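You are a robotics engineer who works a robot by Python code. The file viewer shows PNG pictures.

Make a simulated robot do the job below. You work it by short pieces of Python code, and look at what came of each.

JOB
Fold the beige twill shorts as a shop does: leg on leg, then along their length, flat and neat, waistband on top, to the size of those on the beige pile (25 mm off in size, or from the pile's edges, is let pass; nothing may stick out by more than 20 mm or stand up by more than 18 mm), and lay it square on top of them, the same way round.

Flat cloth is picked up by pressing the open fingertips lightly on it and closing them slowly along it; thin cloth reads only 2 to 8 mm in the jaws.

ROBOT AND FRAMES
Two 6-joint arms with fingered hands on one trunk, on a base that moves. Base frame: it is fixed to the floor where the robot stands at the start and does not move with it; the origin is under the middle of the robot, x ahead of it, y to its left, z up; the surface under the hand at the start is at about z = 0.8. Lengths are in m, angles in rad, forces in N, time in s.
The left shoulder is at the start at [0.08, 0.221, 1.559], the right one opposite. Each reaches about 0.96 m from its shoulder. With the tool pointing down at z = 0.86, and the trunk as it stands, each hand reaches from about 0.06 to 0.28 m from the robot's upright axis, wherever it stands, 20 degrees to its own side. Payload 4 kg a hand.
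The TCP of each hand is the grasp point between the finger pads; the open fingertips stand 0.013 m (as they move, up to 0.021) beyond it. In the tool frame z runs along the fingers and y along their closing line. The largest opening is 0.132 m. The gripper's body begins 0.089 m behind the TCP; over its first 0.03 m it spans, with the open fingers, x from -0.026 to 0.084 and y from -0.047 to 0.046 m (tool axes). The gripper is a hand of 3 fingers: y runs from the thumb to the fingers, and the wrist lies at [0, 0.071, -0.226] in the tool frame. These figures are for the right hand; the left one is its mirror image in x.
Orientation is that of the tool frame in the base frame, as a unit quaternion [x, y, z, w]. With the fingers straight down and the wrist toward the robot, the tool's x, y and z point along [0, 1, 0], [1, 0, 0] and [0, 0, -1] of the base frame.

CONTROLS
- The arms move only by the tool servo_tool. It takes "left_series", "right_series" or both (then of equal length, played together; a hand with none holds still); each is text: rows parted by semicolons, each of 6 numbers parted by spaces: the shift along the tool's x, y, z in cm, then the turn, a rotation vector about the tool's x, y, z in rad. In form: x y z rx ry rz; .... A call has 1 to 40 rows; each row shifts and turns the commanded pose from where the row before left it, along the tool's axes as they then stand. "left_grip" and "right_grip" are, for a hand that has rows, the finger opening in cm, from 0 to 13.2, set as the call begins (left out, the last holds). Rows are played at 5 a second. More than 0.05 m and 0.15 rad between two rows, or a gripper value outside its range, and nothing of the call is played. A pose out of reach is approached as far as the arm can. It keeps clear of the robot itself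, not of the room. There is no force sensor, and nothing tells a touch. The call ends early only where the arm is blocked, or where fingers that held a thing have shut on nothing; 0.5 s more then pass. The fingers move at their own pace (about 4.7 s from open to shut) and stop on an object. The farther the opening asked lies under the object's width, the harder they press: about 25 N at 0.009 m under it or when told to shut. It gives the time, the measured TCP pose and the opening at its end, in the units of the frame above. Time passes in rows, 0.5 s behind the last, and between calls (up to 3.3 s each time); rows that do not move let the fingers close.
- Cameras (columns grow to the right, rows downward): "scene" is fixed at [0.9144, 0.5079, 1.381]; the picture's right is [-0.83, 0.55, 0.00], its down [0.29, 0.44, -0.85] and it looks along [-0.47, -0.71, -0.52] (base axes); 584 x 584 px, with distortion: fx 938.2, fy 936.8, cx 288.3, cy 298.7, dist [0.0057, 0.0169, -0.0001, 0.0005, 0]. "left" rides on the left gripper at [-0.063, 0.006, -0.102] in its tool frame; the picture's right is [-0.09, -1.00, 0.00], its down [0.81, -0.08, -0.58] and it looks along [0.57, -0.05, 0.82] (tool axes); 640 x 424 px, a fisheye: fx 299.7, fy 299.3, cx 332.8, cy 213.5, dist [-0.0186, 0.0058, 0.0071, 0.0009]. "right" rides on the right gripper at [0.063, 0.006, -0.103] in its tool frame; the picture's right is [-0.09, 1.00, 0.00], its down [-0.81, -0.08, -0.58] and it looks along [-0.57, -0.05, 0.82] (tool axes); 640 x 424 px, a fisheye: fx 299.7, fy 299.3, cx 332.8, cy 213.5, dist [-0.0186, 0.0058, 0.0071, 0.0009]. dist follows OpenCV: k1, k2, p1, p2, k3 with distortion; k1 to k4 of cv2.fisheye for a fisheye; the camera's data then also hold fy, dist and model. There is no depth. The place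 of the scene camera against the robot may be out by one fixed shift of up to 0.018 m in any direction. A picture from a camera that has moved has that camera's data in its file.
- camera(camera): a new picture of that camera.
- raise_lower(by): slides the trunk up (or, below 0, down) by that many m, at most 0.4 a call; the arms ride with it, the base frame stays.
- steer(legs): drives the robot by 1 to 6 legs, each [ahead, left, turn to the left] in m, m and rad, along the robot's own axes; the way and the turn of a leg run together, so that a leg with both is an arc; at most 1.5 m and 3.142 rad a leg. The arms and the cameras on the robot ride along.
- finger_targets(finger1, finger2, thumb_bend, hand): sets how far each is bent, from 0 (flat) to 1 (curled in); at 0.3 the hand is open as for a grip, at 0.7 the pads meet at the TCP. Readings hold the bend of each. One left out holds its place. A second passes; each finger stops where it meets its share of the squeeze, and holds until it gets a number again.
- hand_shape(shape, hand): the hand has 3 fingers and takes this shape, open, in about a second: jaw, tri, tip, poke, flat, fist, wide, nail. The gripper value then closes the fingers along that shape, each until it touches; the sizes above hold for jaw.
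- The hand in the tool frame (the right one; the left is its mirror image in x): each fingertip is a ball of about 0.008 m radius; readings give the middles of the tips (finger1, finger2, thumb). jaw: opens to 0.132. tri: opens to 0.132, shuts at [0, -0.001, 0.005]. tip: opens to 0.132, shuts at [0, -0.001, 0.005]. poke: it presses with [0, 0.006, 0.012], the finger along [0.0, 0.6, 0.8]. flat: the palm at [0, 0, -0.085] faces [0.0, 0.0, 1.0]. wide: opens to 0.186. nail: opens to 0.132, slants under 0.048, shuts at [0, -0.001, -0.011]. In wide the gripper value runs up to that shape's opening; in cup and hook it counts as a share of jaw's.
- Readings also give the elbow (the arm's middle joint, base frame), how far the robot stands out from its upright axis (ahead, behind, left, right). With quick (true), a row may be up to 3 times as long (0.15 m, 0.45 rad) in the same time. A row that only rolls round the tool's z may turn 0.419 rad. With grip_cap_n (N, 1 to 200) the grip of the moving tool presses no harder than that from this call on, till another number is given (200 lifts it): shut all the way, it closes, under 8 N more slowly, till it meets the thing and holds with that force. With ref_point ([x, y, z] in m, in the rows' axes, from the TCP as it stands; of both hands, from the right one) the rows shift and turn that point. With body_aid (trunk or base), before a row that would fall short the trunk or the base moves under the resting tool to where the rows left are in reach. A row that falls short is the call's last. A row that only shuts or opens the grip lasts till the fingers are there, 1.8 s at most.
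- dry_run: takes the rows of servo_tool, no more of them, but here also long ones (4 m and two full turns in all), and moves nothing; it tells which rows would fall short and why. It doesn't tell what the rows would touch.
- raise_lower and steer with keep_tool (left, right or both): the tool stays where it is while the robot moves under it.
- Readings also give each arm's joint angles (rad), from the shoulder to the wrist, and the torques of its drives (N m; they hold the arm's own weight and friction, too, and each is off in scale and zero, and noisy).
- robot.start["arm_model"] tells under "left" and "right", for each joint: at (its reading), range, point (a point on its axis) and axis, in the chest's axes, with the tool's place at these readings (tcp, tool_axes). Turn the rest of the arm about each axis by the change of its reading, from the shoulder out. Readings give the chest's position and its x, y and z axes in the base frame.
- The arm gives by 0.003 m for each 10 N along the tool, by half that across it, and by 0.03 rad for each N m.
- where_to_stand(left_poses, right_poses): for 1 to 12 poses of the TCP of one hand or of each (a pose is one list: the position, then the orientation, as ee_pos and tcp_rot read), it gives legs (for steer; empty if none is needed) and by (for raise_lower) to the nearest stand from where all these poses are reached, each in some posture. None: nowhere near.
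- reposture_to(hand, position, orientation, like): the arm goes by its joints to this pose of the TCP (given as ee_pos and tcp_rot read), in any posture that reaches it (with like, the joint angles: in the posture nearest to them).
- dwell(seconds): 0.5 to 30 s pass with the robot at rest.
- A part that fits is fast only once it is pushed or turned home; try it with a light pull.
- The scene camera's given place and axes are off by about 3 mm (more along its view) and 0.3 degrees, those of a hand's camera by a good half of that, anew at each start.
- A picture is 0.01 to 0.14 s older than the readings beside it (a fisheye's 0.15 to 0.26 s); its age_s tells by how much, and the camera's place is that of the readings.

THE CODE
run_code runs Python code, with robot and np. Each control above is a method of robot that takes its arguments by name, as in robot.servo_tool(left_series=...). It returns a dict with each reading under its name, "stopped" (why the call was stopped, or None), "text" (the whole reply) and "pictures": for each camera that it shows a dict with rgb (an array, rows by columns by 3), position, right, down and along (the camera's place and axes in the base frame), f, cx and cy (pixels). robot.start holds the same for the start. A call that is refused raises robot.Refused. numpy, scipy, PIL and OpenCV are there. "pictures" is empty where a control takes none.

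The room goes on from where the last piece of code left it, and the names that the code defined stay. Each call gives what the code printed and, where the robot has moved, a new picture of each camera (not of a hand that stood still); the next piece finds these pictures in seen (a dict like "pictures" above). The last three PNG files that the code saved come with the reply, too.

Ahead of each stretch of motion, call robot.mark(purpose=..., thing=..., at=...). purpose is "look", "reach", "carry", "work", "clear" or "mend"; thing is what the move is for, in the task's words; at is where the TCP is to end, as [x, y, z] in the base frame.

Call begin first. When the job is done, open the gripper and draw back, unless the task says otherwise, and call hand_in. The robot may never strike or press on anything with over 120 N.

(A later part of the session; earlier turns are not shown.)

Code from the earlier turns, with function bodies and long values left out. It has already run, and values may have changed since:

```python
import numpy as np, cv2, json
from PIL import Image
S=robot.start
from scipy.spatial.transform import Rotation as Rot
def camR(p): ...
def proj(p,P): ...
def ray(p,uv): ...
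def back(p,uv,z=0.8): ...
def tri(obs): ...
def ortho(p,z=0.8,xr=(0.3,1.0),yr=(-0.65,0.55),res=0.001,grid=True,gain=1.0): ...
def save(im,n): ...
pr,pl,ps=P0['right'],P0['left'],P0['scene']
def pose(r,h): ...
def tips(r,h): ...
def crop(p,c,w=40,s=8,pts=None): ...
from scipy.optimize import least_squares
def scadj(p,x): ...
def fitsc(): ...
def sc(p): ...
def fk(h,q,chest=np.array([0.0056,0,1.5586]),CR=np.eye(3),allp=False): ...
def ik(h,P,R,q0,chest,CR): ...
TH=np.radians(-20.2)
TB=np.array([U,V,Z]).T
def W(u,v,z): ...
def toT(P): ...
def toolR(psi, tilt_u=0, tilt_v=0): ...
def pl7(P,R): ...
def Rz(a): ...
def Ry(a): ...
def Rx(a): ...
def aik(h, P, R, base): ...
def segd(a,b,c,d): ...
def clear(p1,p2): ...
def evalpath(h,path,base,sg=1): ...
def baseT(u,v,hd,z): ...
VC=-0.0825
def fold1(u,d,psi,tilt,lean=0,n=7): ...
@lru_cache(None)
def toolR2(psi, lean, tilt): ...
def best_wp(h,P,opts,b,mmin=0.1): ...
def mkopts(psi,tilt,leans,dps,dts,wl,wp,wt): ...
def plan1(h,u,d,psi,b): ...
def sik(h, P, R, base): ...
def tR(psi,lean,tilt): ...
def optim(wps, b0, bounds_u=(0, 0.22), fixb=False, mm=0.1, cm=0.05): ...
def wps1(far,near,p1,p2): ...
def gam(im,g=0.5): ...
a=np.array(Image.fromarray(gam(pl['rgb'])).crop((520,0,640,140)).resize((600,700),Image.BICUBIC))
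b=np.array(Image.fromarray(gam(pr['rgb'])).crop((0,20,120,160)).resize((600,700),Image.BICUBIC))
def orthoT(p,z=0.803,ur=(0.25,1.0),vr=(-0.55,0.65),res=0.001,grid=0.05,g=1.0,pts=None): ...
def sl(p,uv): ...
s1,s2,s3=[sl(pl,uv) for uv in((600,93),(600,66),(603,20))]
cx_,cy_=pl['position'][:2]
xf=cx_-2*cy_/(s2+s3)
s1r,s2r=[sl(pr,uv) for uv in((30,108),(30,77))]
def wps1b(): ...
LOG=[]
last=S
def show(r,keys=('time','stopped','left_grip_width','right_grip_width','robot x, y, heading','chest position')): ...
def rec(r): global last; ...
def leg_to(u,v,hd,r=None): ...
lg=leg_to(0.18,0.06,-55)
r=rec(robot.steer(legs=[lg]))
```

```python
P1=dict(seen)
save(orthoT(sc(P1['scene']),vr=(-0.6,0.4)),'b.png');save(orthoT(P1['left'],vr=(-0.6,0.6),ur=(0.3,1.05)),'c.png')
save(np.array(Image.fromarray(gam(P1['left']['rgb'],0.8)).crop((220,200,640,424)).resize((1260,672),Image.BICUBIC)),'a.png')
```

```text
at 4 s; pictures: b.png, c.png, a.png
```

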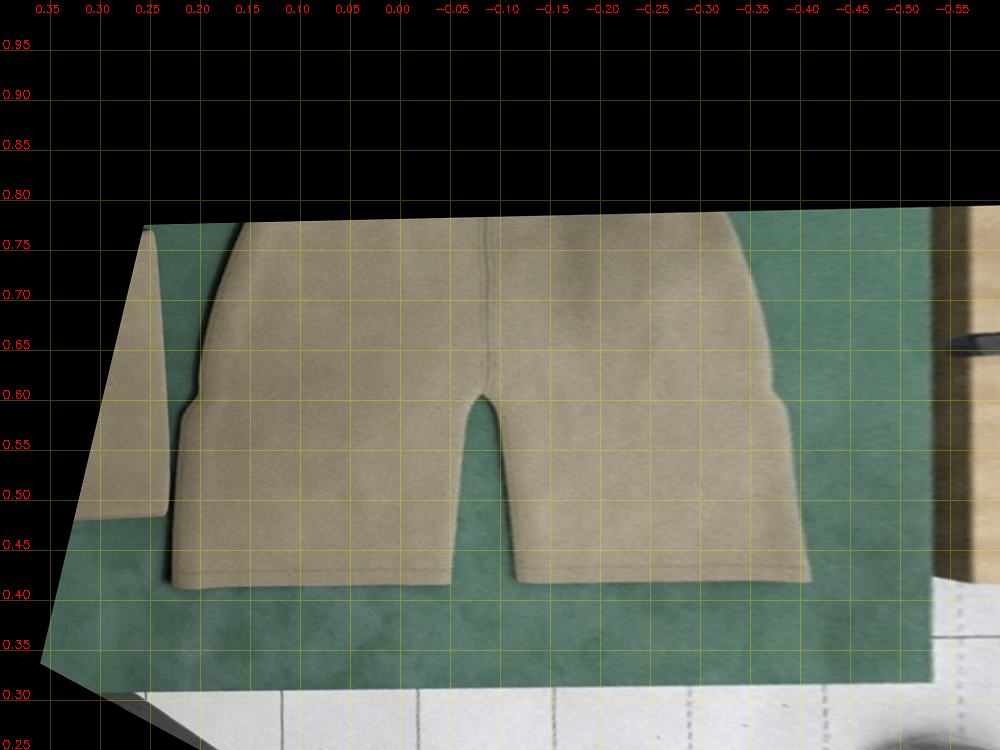

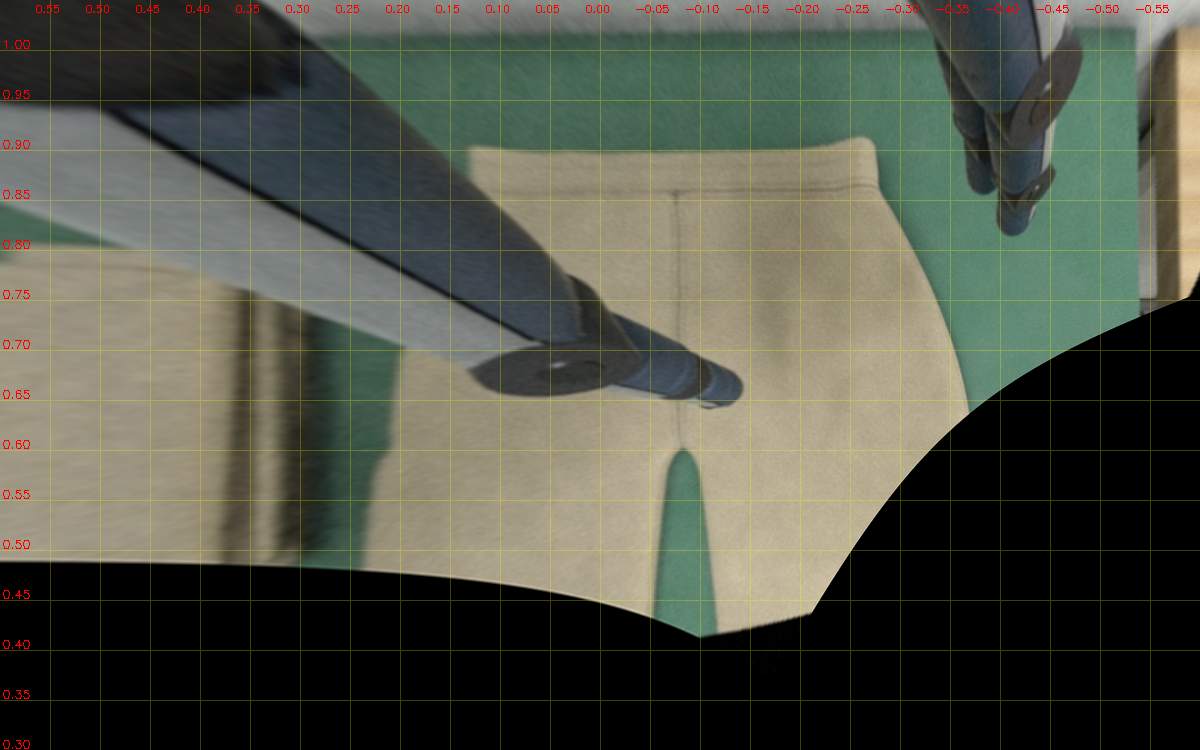

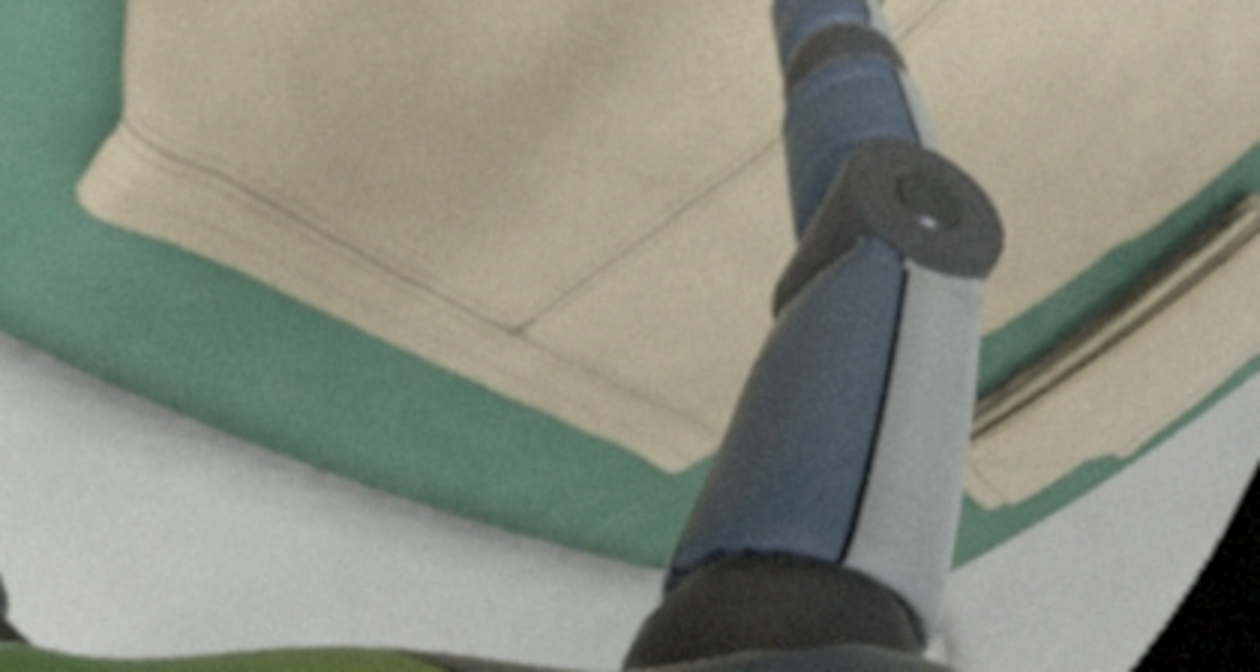

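```python
def triT(obs):
    X,e=tri(obs);return toT(X).round(4),np.round(e,4)
def viaO(p,u,v,z=0.803): return (p,proj(p,W(u,v,z)))
l1=P1['left'];s1=sc(P1['scene']);r1=P1['right']
def zoomO(ps_,c,w=0.05,z=0.803,res=0.00025,g=0.9):
    return np.hstack([orthoT(p,z=z,ur=(c[0]-w,c[0]+w),vr=(c[1]-w,c[1]+w),res=res,grid=0.01 if w<=0.06 else 0.02,g=g)[:int(2*w/res)-1,:int(2*w/res)-1] for p in ps_])
save(np.vstack([zoomO([pr,l1],(0.88,-0.28),0.06),zoomO([pr,l1],(0.88,0.11),0.06)]),'a.png')
save(np.vstack([zoomO([pr,l1,s1],(0.62,-0.36),0.05),zoomO([pr,l1,s1],(0.6,-0.08),0.05)]),'b.png')
save(np.vstack([zoomO([r1,s1,pr],(0.33,-0.52),0.05,z=0.8),zoomO([r1,s1,pr],(0.44,-0.39),0.05)]),'c.png')
```

```text
at 4 s; pictures: a.png, b.png, c.png
```

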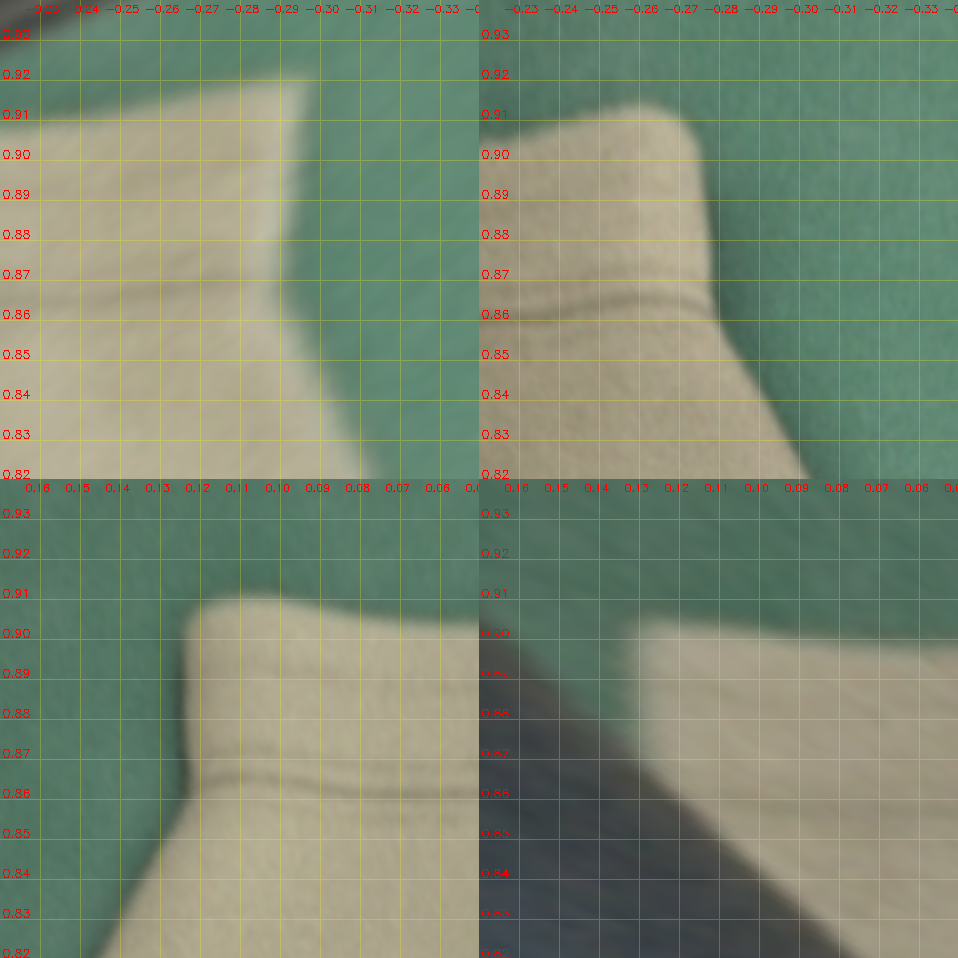

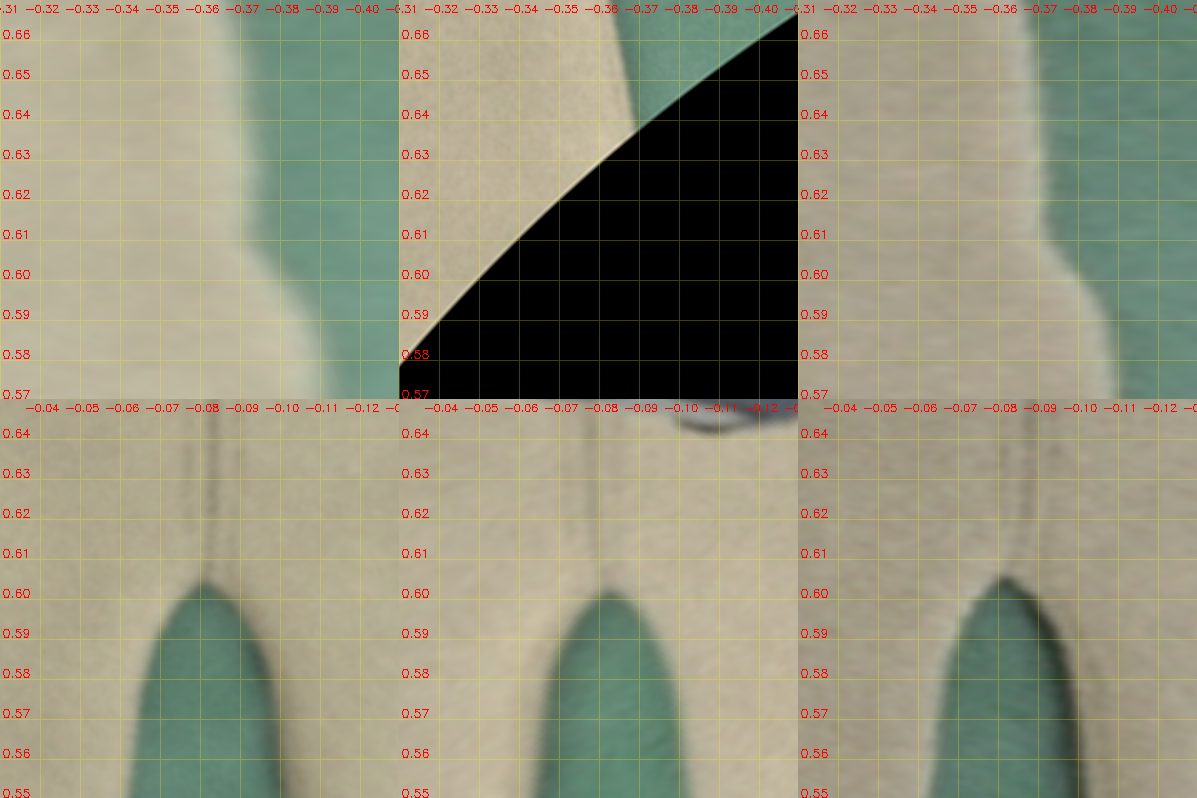

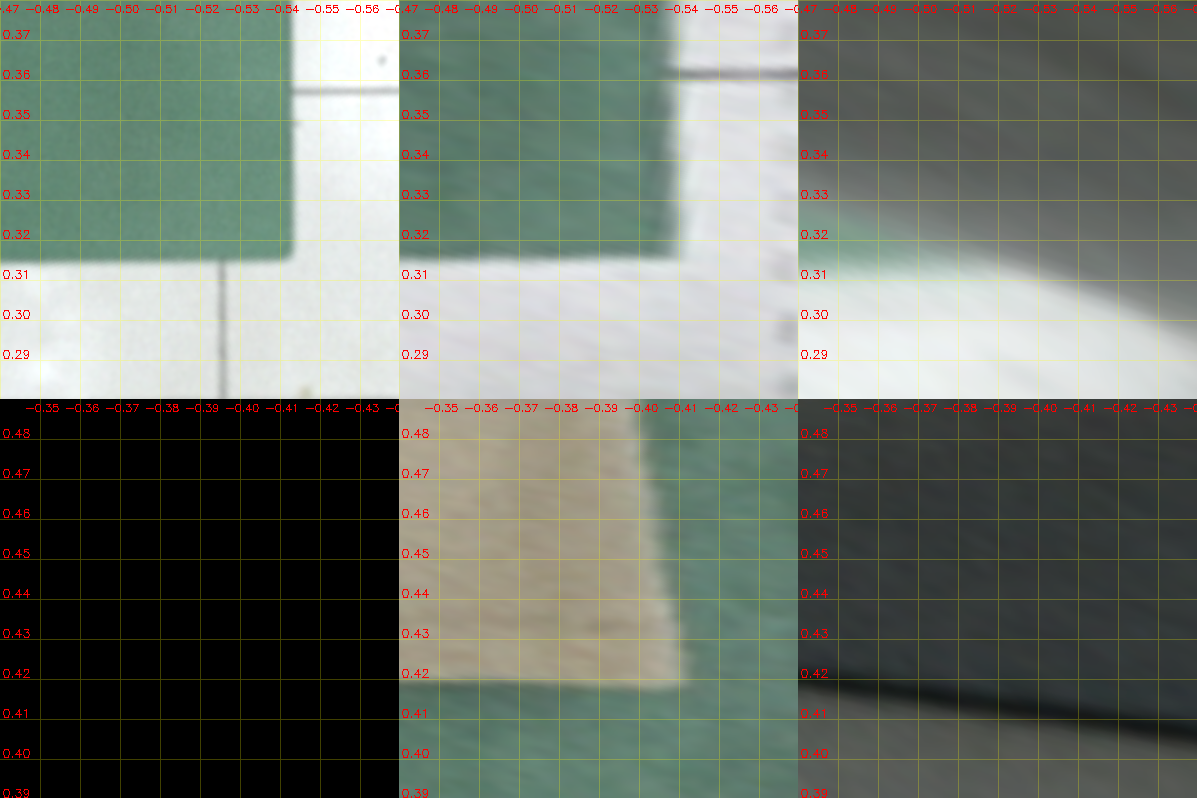

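```python
from scipy.spatial.transform import Slerp
from scipy.interpolate import PchipInterpolator
def rows_of(p0,R0,poses):
    out=[]
    for P,R in poses:
        d=R0.T@(P-p0)*100;w=Rot.from_matrix(R0.T@R).as_rotvec()
        out.append(np.r_[d,w]);p0,R0=P,R
    return np.array(out)
def txt(rows): return '; '.join(' '.join(f'{x:.3f}' if i<3 else f'{x:.5f}' for i,x in enumerate(r)) for r in rows)
def ease(n,a=0.2):
    t=np.linspace(0,1,2001);v=np.clip(np.minimum(t,1-t)/max(a,1e-6),0,1)*0.85+0.15;s=np.cumsum(v);s=(s-s[0])/(s[-1]-s[0])
    return np.interp(np.arange(1,n+1)/n,t,s)
def angs(R,psi_hint=0):
    f=lambda a:Rot.from_matrix(tR(*a).T@R).as_rotvec()
    y=toT(R[:,1]);p0=np.degrees(np.arctan2(y[1],y[0]));p0+=360*np.round((psi_hint-p0)/360)
    return least_squares(f,[p0,0,0]).x
def cur6(h,r=None,psi_hint=0):
    p,R=pose(r or last,h);return np.r_[toT(p),angs(R,psi_hint)]
def p6(k): return W(*k[:3]),tR(*k[3:6])
def spline(keys,n,ts=None,a=0.2):
    keys=np.array(keys,float);ts=np.linspace(0,1,len(keys)) if ts is None else np.array(ts,float)
    return PchipInterpolator(ts,keys,axis=0)(ease(n,a))
def curbase(r=None):
    r=r or last;x,y,th=r['robot x, y, heading'];return (x,y,th,r['chest position'][2])
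def check(paths,base=None,verbose=False):
    base=base or curbase();n=len(next(iter(paths.values())));worst={h:(9,) for h in paths};cl=9;dq={h:0 for h in paths};ql={}
    for i in range(n):
        pts={}
        for h in('left','right'):
            if h in paths:
                q,mg,pt=sik(h,*p6(paths[h][i]),base)
                if mg.min()<worst[h][0]: worst[h]=(round(float(mg.min()),3),i,int(mg.argmin()))
                if h in ql: dq[h]=max(dq[h],np.abs(q-ql[h]).max())
                ql[h]=q
                if verbose: print(i,h,np.round(paths[h][i],3),q.round(2),round(mg.min(),2),mg.argmin())
            else: pt=sik(h,*pose(last,h),base)[2]
            pts[h]=pt
        cl=min(cl,clear(pts['left'],pts['right']))
    print('margins',worst,'clear',round(cl,3),'max dq',{h:round(v,2) for h,v in dq.items()})
def mkargs(paths,start=None):
    a={}
    for h,pa in paths.items():
        p0,R0=pose(last,h) if not(start and h in start) else p6(start[h])
        rw=rows_of(p0,R0,[p6(k) for k in pa])
        m=np.linalg.norm(rw[:,:3],axis=1).max(),np.linalg.norm(rw[:,3:],axis=1).max()
        assert m[0]<=4.99 and m[1]<=0.1495,(h,m)
        a[h+'_series']=txt(rw)
    return a
def dry(paths,start=None): print(robot.dry_run(**mkargs(paths,start))['text'])
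CMD={}
def go(paths,start=None,quiet=False,**kw):
    r=rec(robot.servo_tool(**mkargs(paths,start),**kw))
    for h,pa in paths.items():
        CMD[h]=np.array(pa[-1]);print(h,'err',(cur6(h,psi_hint=pa[-1][3])-pa[-1]).round(4))
    if not quiet: show(r)
    if r['stopped']: print(r['text'])
    return r
DZ=0.11
gL=np.array([0.882,-0.278+0.017,0.86,90,0,4]);gR=np.array([0.447,-0.393+0.017,0.86,-90,0,4])
up=np.array([0,0,DZ,0,0,0])
L0,R0_=cur6('left',psi_hint=-55),cur6('right',psi_hint=-55)
Lm=(L0+gL+up)/2+np.array([-0.02,0,0,0,0,0])
paths={'left':spline([L0,Lm,gL+up],22,a=0.15),'right':spline([R0_,gR+up],22,a=0.15)}
check(paths,verbose=False);dry(paths)
```

```text
margins {'left': (0.008, 1, 7), 'right': (-0.122, 10, 5)} clear 0.311 max dq {'left': np.float64(0.11), 'right': np.float64(0.06)}
right hand would fall short: row 2, 3, 4, 5, 6, 7, 8, 9, 10, 11, 12, 13, 14, 15, 16, 17, 18, 19, 20, 21 (row 2: joint 5 at its end (1 is at the shoulder); short by 0.006 m and 0.017 rad; no clear posture reaches the last pose from here; it does with the base 0.0 m ahead and -0.1 to the left; it does with the tool turned by [-0.087, -0.244, -0.017] rad about the base axes; with body_aid the robot looks for a place from which the rows are in reach)
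left fingertips at the last pose, as now bent (base frame): [[0.774, -0.482, 0.971], [0.752, -0.474, 0.971], [0.712, -0.618, 0.962]]
right fingertips at the last pose, as now bent (base frame): [[0.275, -0.579, 0.961], [0.253, -0.571, 0.961], [0.315, -0.436, 0.972]]
at 4 s; pictures: scene
```

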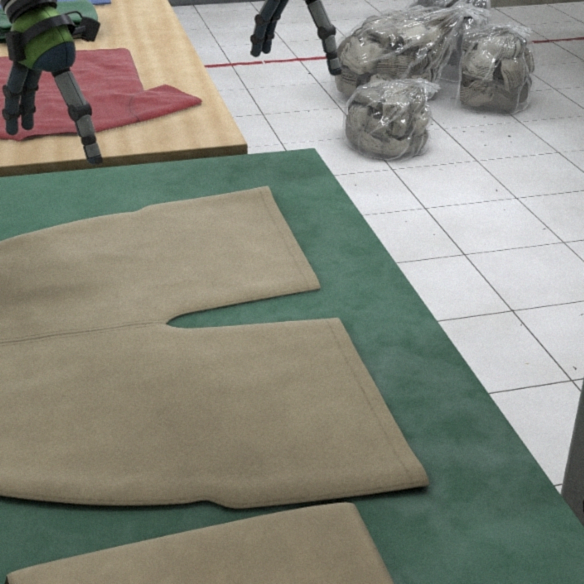

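```python
DZ=0.105
bz=list(curbase());bz[3]-=DZ
for k in ([0.447,-0.376,0.82,-90,0,4],[0.447,-0.376,0.815,-92,0,3],[0.447,-0.376,0.855,-92,5,0]): print(sik('right',*p6(k),bz)[1].round(2))
for k in ([0.882,-0.261,0.815,90,0,4],[0.882,0.11,0.83,90,2,-37]): print(sik('left',*p6(k),bz)[1].round(2))
gL=np.array([0.882,-0.261,0.855,90,0,4]);gR=np.array([0.447,-0.376,0.855,-92,5,0]);up=np.array([0,0,DZ,0,0,0])
Lm=(L0+gL+up)/2+np.array([-0.02,0,0,0,0,0]);Rm=(R0_+gR+up)/2+np.array([0,0,0,0,4,-6])
paths={'left':spline([L0,Lm,gL+up],22,a=0.15),'right':spline([R0_,Rm,gR+up],22,a=0.15)}
check(paths,verbose=False);dry(paths)
```

```text
[1.59 1.56 1.76 0.98 2.25 0.1  2.05 0.36 1.26 1.28]
[1.58 1.55 1.73 0.99 2.25 0.13 2.03 0.37 1.24 1.27]
[1.59 1.45 1.79 1.26 2.23 0.07 1.99 0.72 1.18 1.19]
[1.5  1.52 0.84 0.61 2.24 1.02 1.1  0.04 1.42 1.54]
[0.52 1.61 1.64 0.68 1.64 0.21 1.94 0.09 1.2  1.32]
margins {'left': (0.004, 2, 7), 'right': (-0.059, 5, 5)} clear 0.316 max dq {'left': np.float64(0.11), 'right': np.float64(0.09)}
right hand would fall short: row 2, 3, 4, 5, 6, 7, 8, 9, 10, 11, 12, 13, 14, 15, 16, 17, 18, 19, 20, 22 (row 2: joint 5 at its end (1 is at the shoulder); short by 0.007 m and 0.017 rad; another posture of the arm reaches the last pose; with body_aid the robot looks for a place from which the rows are in reach)
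left fingertips at the last pose, as now bent (base frame): [[0.774, -0.482, 0.961], [0.751, -0.474, 0.961], [0.712, -0.618, 0.952]]
right fingertips at the last pose, as now bent (base frame): [[0.273, -0.579, 0.957], [0.25, -0.57, 0.955], [0.318, -0.437, 0.957]]
at 4 s; pictures: scene
```

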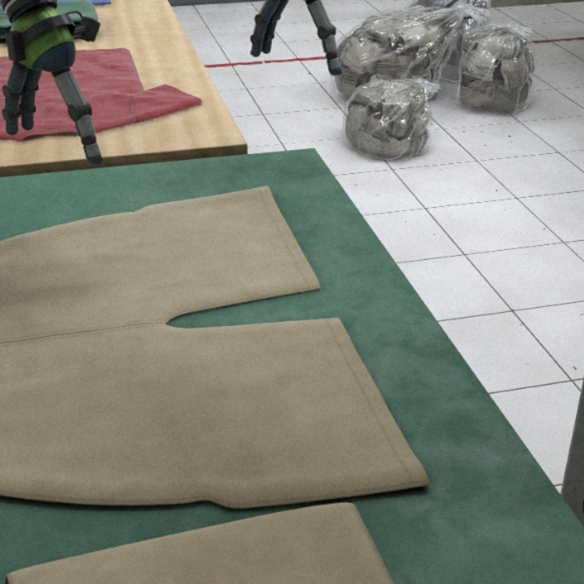

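```python
DZ=0.115
gL=np.array([0.882,-0.261,0.855,90,0,4]);gR=np.array([0.447,-0.376,0.855,-92,9,-3]);up=np.array([0,0,DZ,0,0,0])
Lm=(L0+gL+up)/2+np.array([-0.02,0,0,0,0,0])
R1_=R0_+(gR+up-R0_)*0.2;R1_[4:]=(6,-7);R2_=R0_+(gR+up-R0_)*0.6;R2_[4:]=(10,-8)
paths={'left':spline([L0,Lm,gL+up],22,a=0.15),'right':spline([R0_,R1_,R2_,gR+up],22,ts=[0,.2,.6,1],a=0.15)}
check(paths);d=robot.dry_run(**mkargs(paths))['text'];print(d)
if 'fall short' not in d or 'no row' in d.lower():
    go(paths,left_grip=5.0,right_grip=5.0)
    print(last['left_fingertips'],last['right_fingertips'])
    PA={c:robot.camera(camera=c)['pictures'][c] for c in('left','right','scene')}
    rec(robot.raise_lower(by=-(last['chest position'][2]-1.4436)));show(last)
```

```text
margins {'left': (0.008, 1, 7), 'right': (-0.042, 5, 5)} clear 0.319 max dq {'left': np.float64(0.11), 'right': np.float64(0.12)}
right hand would fall short: row 2, 3, 4, 5, 6, 7, 8, 9, 10, 11, 12, 13, 14, 15, 16, 17, 18, 19, 20, 21 (row 2: joint 5 at its end (1 is at the shoulder); short by 0.007 m and 0.035 rad; another posture of the arm reaches the last pose; with body_aid the robot looks for a place from which the rows are in reach)
left fingertips at the last pose, as now bent (base frame): [[0.774, -0.482, 0.971], [0.752, -0.474, 0.971], [0.712, -0.618, 0.962]]
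right fingertips at the last pose, as now bent (base frame): [[0.273, -0.579, 0.971], [0.251, -0.57, 0.968], [0.318, -0.437, 0.963]]
at 4 s; pictures: scene
```

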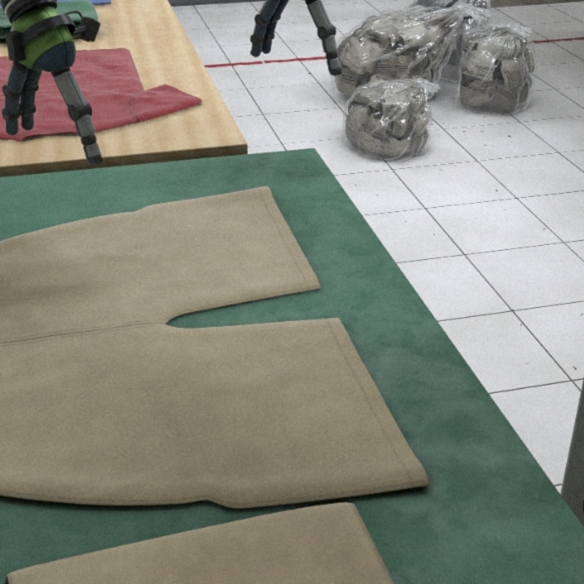

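```python
DZ=0.112
gL=np.array([0.882,-0.261,0.855,90,0,4]);gR=np.array([0.447,-0.376,0.843,-93,2,0]);up=np.array([0,0,DZ,0,0,0])
Lm=(L0+gL+up)/2+np.array([-0.02,0,0,0,0,0])
R1_=R0_+(gR-R0_)*0.4;R1_[2]=0.88;R1_[4:]=(4,-4)
paths={'left':spline([L0,Lm,gL+up],22,a=0.15),'right':spline([R0_,R1_,gR],22,ts=[0,.45,1],a=0.15)}
check(paths);bz=list(curbase());bz[3]-=DZ;print(sik('right',*p6(gR),bz)[1].round(2))
d=robot.dry_run(**mkargs(paths))['text'];print(d)
```

```text
margins {'left': (0.007, 1, 7), 'right': (0.006, 0, 7)} clear 0.316 max dq {'left': np.float64(0.11), 'right': np.float64(0.05)}
[1.58 1.48 1.79 1.21 2.25 0.07 1.95 0.65 1.2  1.17]
every row is in reach
left fingertips at the last pose, as now bent (base frame): [[0.774, -0.482, 0.968], [0.752, -0.474, 0.968], [0.712, -0.618, 0.959]]
right fingertips at the last pose, as now bent (base frame): [[0.271, -0.579, 0.839], [0.249, -0.569, 0.839], [0.319, -0.437, 0.84]]
at 4 s; pictures: scene
```

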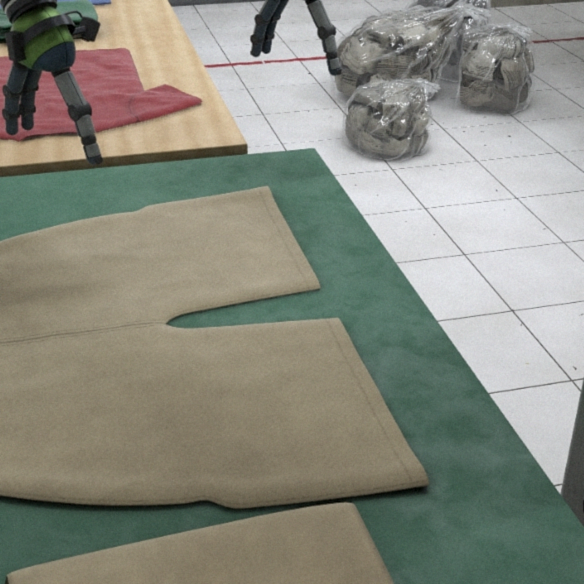

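```python
go(paths,left_grip=5.0,right_grip=5.0)
print(last['left_fingertips'],last['right_fingertips'])
```

```text
left err [-0.0015  0.0017  0.0011  0.0263 -0.1403  0.0496]
right err [-0.0012  0.0012  0.0016  0.2402 -0.1184 -0.1751]
{'time': 9.5, 'stopped': None, 'left_grip_width': 0.0502, 'right_grip_width': 0.0502, 'robot x, y, heading': [0.1903, -0.0082, -1.319], 'chest position': [0.1918, -0.013, 1.5586]}
  left T [ 0.8805 -0.2593  0.9681] y [-0.    1.    0.07] z [-0.    0.07 -1.  ] q [ 0.37  0.56  0.    0.95  0.55 -1.18  2.04] tq [-1.73, 21.11, -1.14, 5.22, 0.25, 0.04, 0.37]
     tipsT [[0.8931, -0.2264, 0.9656], [0.8681, -0.2276, 0.9655], [0.8805, -0.2926, 0.9619]] bend [0.55, 0.55, 0.55]
  right T [ 0.4458 -0.3748  0.8446] y [-0.05 -1.    0.  ] z [ 0.03 -0.   -1.  ] q [-0.29  0.43  0.    0.76  0.56 -1.61  0.83] tq [1.86, 13.86, -1.07, 3.93, 0.36, -0.2, 0.12]
     tipsT [[0.4557, -0.408, 0.8397], [0.4323, -0.408, 0.8401], [0.4471, -0.3398, 0.84]] bend [0.55, 0.55, 0.55]
[[-0.0126, 0.0326, 0.0048], [0.0124, 0.0315, 0.0049], [0.0, -0.0336, 0.0038]] [[0.0113, 0.0327, 0.0053], [-0.0121, 0.0338, 0.0042], [-0.0006, -0.035, 0.0045]]
at 9 s; pictures: scene, right, left
```

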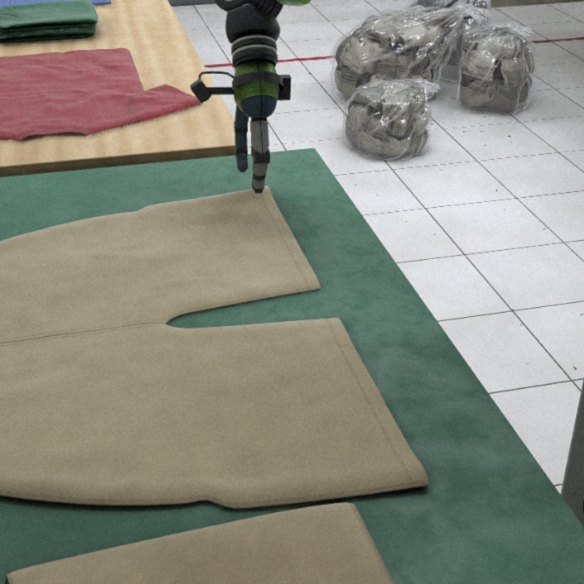

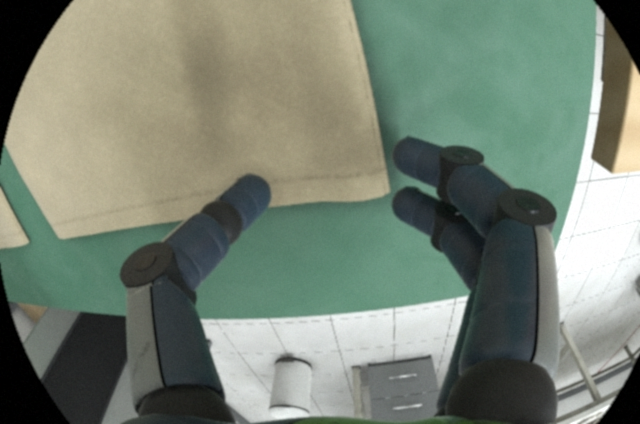

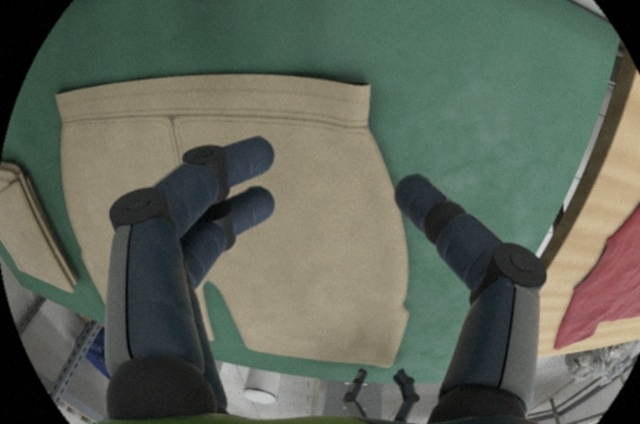

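```python
P2=dict(seen)
rec(robot.raise_lower(by=-0.112,keep_tool='right'));show(last)
save(orthoT(P2['left'],z=0.806,vr=(-0.6,0.6),ur=(0.3,1.05)),'c.png')
```

```text
{'time': 11.7, 'stopped': None, 'left_grip_width': 0.0502, 'right_grip_width': 0.0502, 'robot x, y, heading': [0.1903, -0.0082, -1.319], 'chest position': [0.1918, -0.013, 1.4465]}
  left T [ 0.8808 -0.2594  0.8565] y [-0.    1.    0.07] z [-0.    0.07 -1.  ] q [ 0.37  0.56  0.    0.96  0.55 -1.18  2.04] tq [-1.29, 20.86, -1.42, 5.28, 0.36, -0.01, 0.24]
     tipsT [[0.8933, -0.2266, 0.854], [0.8683, -0.2277, 0.8539], [0.8808, -0.2927, 0.8503]] bend [0.55, 0.55, 0.55]
  right T [ 0.4464 -0.3752  0.8455] y [-0.05 -1.    0.  ] z [ 0.03 -0.   -1.  ] q [-0.29  0.32  0.    1.28  0.61 -1.95  1.06] tq [1.85, 12.94, -0.63, 4.53, 0.43, -0.12, 0.15]
     tipsT [[0.4563, -0.4085, 0.8406], [0.4329, -0.4084, 0.841], [0.4477, -0.3403, 0.8409]] bend [0.55, 0.55, 0.55]
at 12 s; pictures: scene, left, c.png
```

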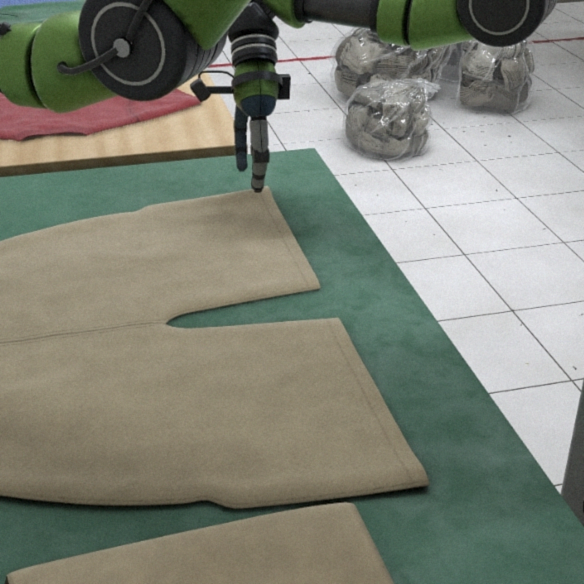

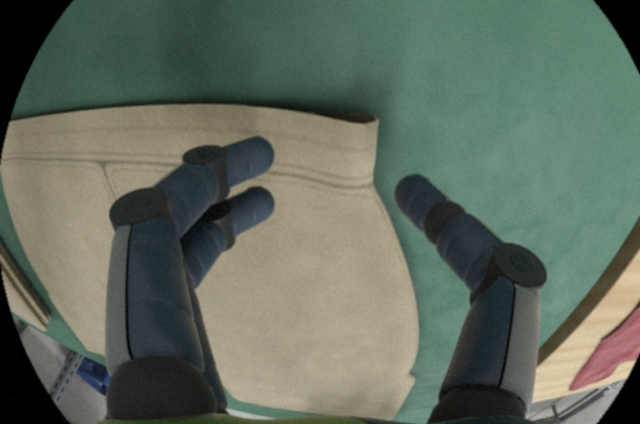

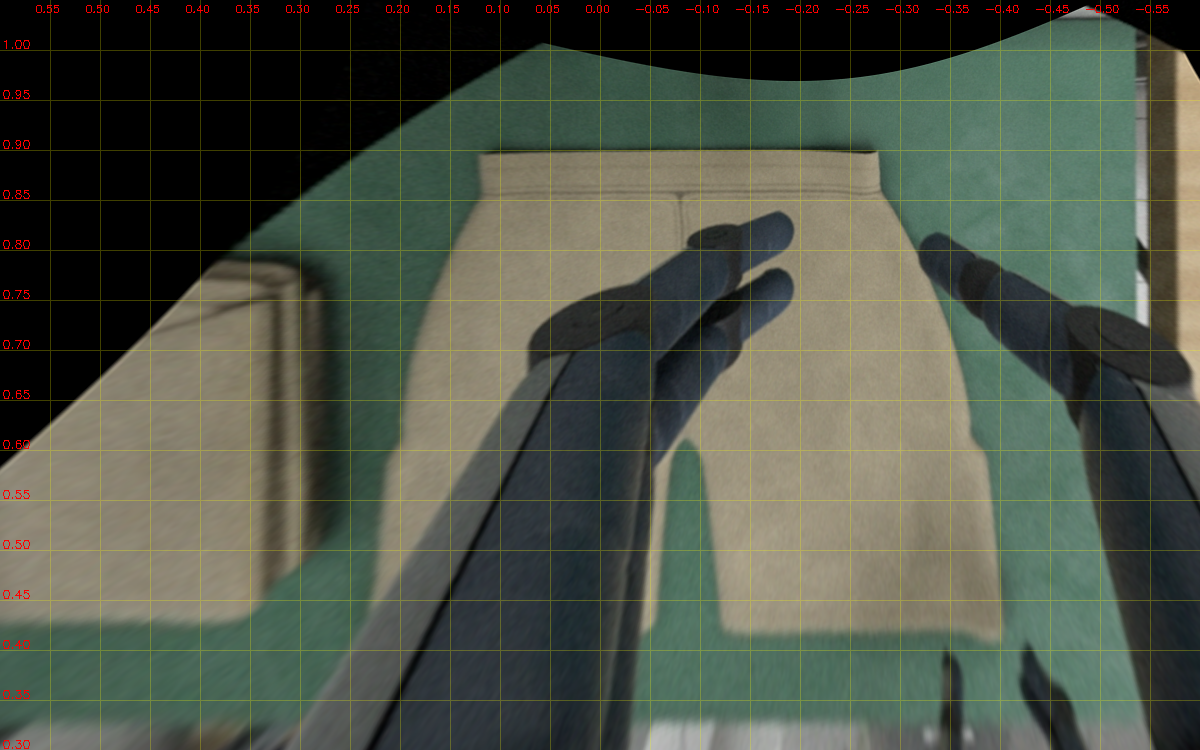

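```python
P3=dict(seen);P3['right']=robot.camera(camera='right')['pictures']['right']
save(np.vstack([zoomO([P3['left'],P2['left']],(0.88,-0.26),0.06,z=0.807),zoomO([P3['right'],P2['right']],(0.45,-0.37),0.06,z=0.805)]),'a.png')
save(np.array(Image.fromarray(gam(P3['left']['rgb'],0.7)).crop((220,80,460,220)).resize((1200,700),Image.BICUBIC)),'b.png')
```

```text
at 12 s; pictures: a.png, b.png
```

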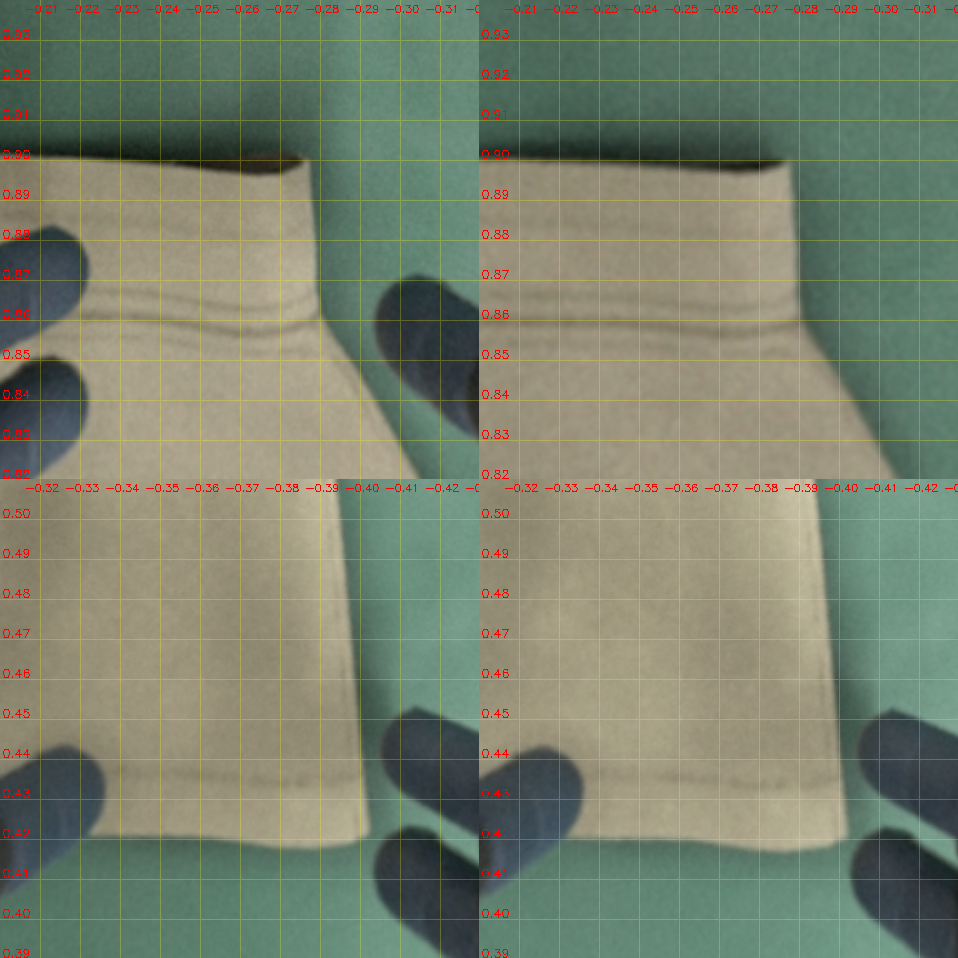

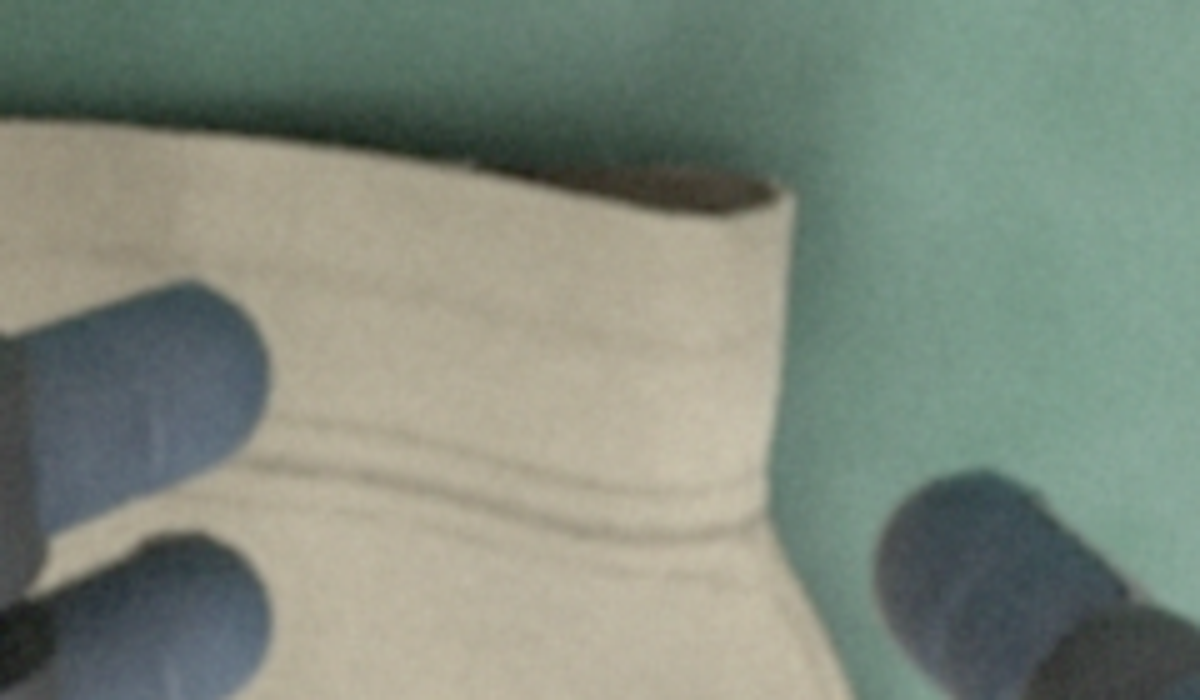

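```python
gL=np.array([0.878,-0.2605,0.8165,90,0,3]);gR=np.array([0.449,-0.380,0.8165,-90,0,3])
L0,R0_=cur6('left',psi_hint=90),cur6('right',psi_hint=-90)
paths={'left':spline([L0,gL],6,a=0.4),'right':spline([R0_,gR],6,a=0.4)}
check(paths);go(paths);print(last['left_fingertips'],last['right_fingertips'])
```

```text
margins {'left': (0.11, 5, 7), 'right': (0.065, 0, 5)} clear 0.317 max dq {'left': np.float64(0.04), 'right': np.float64(0.06)}
left err [-0.0001  0.      0.     -0.0834 -0.0691  0.0141]
right err [-0.      0.0004 -0.0003 -0.0774  0.1565  0.0541]
{'time': 13.2, 'stopped': None, 'left_grip_width': 0.0505, 'right_grip_width': 0.0498, 'robot x, y, heading': [0.1903, -0.0082, -1.319], 'chest position': [0.1917, -0.0126, 1.4468]}
  left T [ 0.8779 -0.2605  0.8165] y [0.   1.   0.05] z [-0.    0.05 -1.  ] q [ 0.37  0.58  0.    0.78  0.61 -1.05  1.94] tq [-1.24, 21.13, -1.6, 5.08, 0.42, 0.03, 0.2]
     tipsT [[0.8906, -0.2277, 0.8134], [0.8656, -0.2287, 0.8133], [0.8779, -0.2938, 0.8109]] bend [0.55, 0.55, 0.55]
  right T [ 0.449  -0.3796  0.8162] y [-0.   -1.   -0.05] z [ 0.    0.05 -1.  ] q [-0.28  0.4   0.    1.05  0.6  -1.92  0.96] tq [1.97, 13.73, -0.57, 3.57, 0.5, -0.04, 0.05]
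     tipsT [[0.4603, -0.412, 0.8092], [0.4369, -0.4131, 0.8102], [0.4485, -0.3444, 0.8136]] bend [0.55, 0.55, 0.55]
[[-0.0126, 0.0326, 0.0048], [0.0124, 0.0315, 0.0049], [0.0, -0.0336, 0.0038]] [[0.0113, 0.0327, 0.0053], [-0.0121, 0.0338, 0.0042], [-0.0006, -0.035, 0.0045]]
at 13 s; pictures: scene, right, left
```

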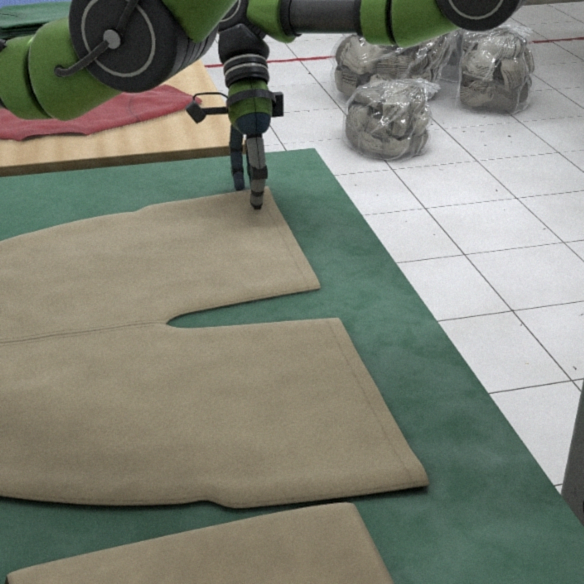

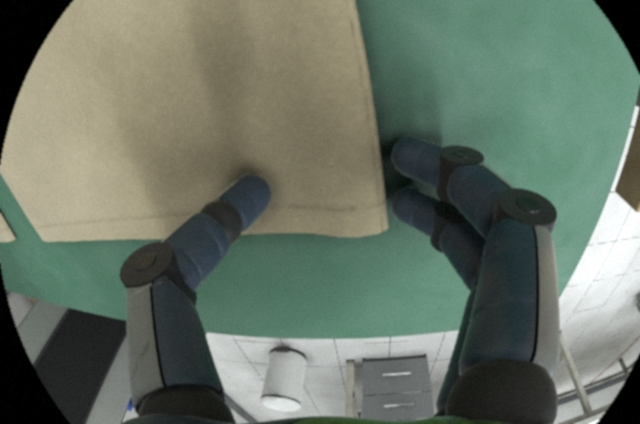

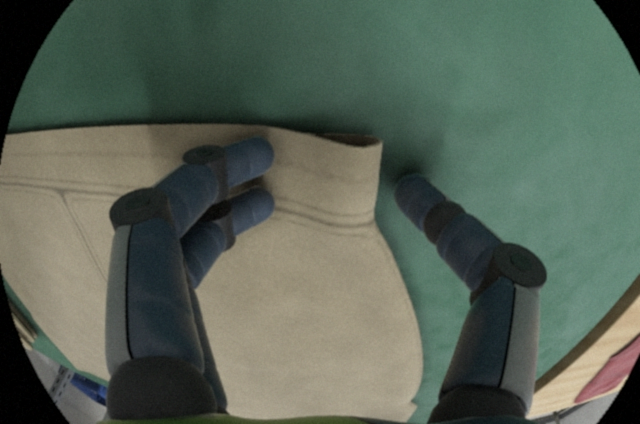

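```python
P4=dict(seen)
L0,R0_=cur6('left',psi_hint=90),cur6('right',psi_hint=-90)
gL[2]=0.8138;gR[2]=0.8140
go({'left':spline([L0,gL],2),'right':spline([R0_,gR],2)});print(last['left_fingertips'],last['right_fingertips'])
```

```text
left err [-0.     -0.0004  0.002   0.0278 -0.1446 -0.2312]
right err [-0.0001  0.0003  0.0023 -0.0771  0.1766 -0.0587]
{'time': 14.0, 'stopped': None, 'left_grip_width': 0.0505, 'right_grip_width': 0.0492, 'robot x, y, heading': [0.1903, -0.0082, -1.319], 'chest position': [0.1914, -0.0115, 1.4469]}
  left T [ 0.878  -0.2609  0.8158] y [-0.    1.    0.05] z [-0.    0.05 -1.  ] q [ 0.37  0.59  0.    0.77  0.62 -1.04  1.93] tq [-1.41, 18.3, -1.49, 3.97, 0.04, -0.32, 0.3]
     tipsT [[0.8895, -0.2276, 0.8123], [0.866, -0.2277, 0.813], [0.878, -0.2943, 0.8104]] bend [0.55, 0.55, 0.55]
  right T [ 0.4489 -0.3797  0.8163] y [-0.   -1.   -0.05] z [ 0.    0.05 -1.  ] q [-0.28  0.4   0.    1.05  0.6  -1.92  0.96] tq [2.25, 10.43, -0.46, 2.65, -0.06, 0.11, 0.15]
     tipsT [[0.4605, -0.4114, 0.8102], [0.437, -0.4107, 0.8093], [0.4484, -0.3446, 0.8136]] bend [0.55, 0.55, 0.55]
[[-0.0115, 0.0331, 0.0051], [0.012, 0.033, 0.0044], [0.0, -0.0336, 0.0038]] [[0.0116, 0.0319, 0.0045], [-0.0119, 0.0313, 0.0054], [-0.0006, -0.035, 0.0045]]
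at 14 s; pictures: scene
```

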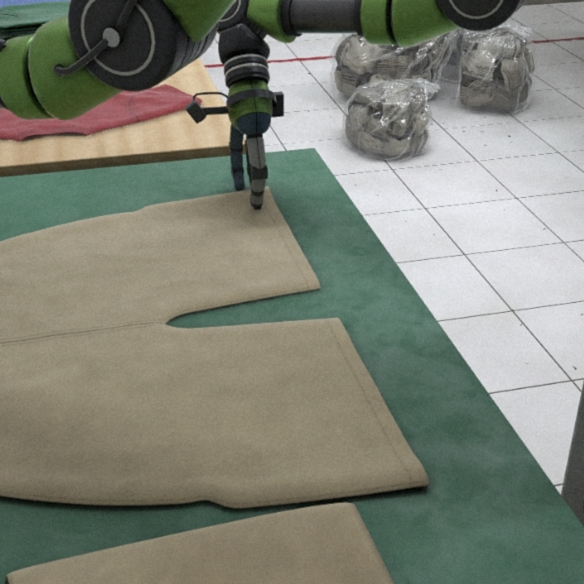

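```python
robot.mark(purpose='reach',thing='right edge of the beige twill shorts (pinch)',at=W(0.878,-0.237,0.815).round(3).tolist())
st={h:CMD[h].copy() for h in CMD}
def lin(a,b,n): return np.linspace(a,b,n+1)[1:]
paths={'left':lin(st['left'],st['left']+[0,0.0125,0,0,0,0],4),'right':lin(st['right'],st['right']+[0,0.0125,0.0003,0,0,-0.5],4)}
go(paths,start=st,left_grip=2.5,right_grip=2.5);print(last['left_fingertips'],last['right_fingertips'])
```

```text
left err [-0.0004 -0.0001  0.001   0.0389  0.3066 -0.1506]
right err [-0.0005 -0.0001  0.0002 -0.0838 -0.1018  0.0429]
{'time': 16.2, 'stopped': None, 'left_grip_width': 0.0152, 'right_grip_width': 0.0132, 'robot x, y, heading': [0.1903, -0.0082, -1.319], 'chest position': [0.1909, -0.012, 1.4468]}
  left T [ 0.8776 -0.2481  0.8148] y [-0.    1.    0.05] z [ 0.01  0.05 -1.  ] q [ 0.39  0.55  0.    0.83  0.61 -1.07  1.93] tq [-0.89, 17.71, -1.41, 3.73, 0.15, -0.17, 0.34]
     tipsT [[0.8895, -0.235, 0.8116], [0.8657, -0.2347, 0.8119], [0.8771, -0.2629, 0.8109]] bend [0.68, 0.68, 0.66]
  right T [ 0.4485 -0.3676  0.8145] y [-0.   -1.   -0.04] z [-0.    0.04 -1.  ] q [-0.3   0.38  0.    1.09  0.6  -1.91  0.99] tq [1.1, 11.96, -0.36, 2.76, 0.46, 0.02, 0.1]
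     tipsT [[0.4607, -0.3795, 0.8089], [0.4364, -0.3799, 0.8094], [0.4482, -0.3541, 0.8128]] bend [0.67, 0.68, 0.66]
[[-0.0119, 0.013, 0.0039], [0.0119, 0.0133, 0.0035], [0.0005, -0.0149, 0.0032]] [[0.0122, 0.0121, 0.005], [-0.0121, 0.0125, 0.0046], [-0.0003, -0.0134, 0.0023]]
at 16 s; pictures: scene, right, left
```

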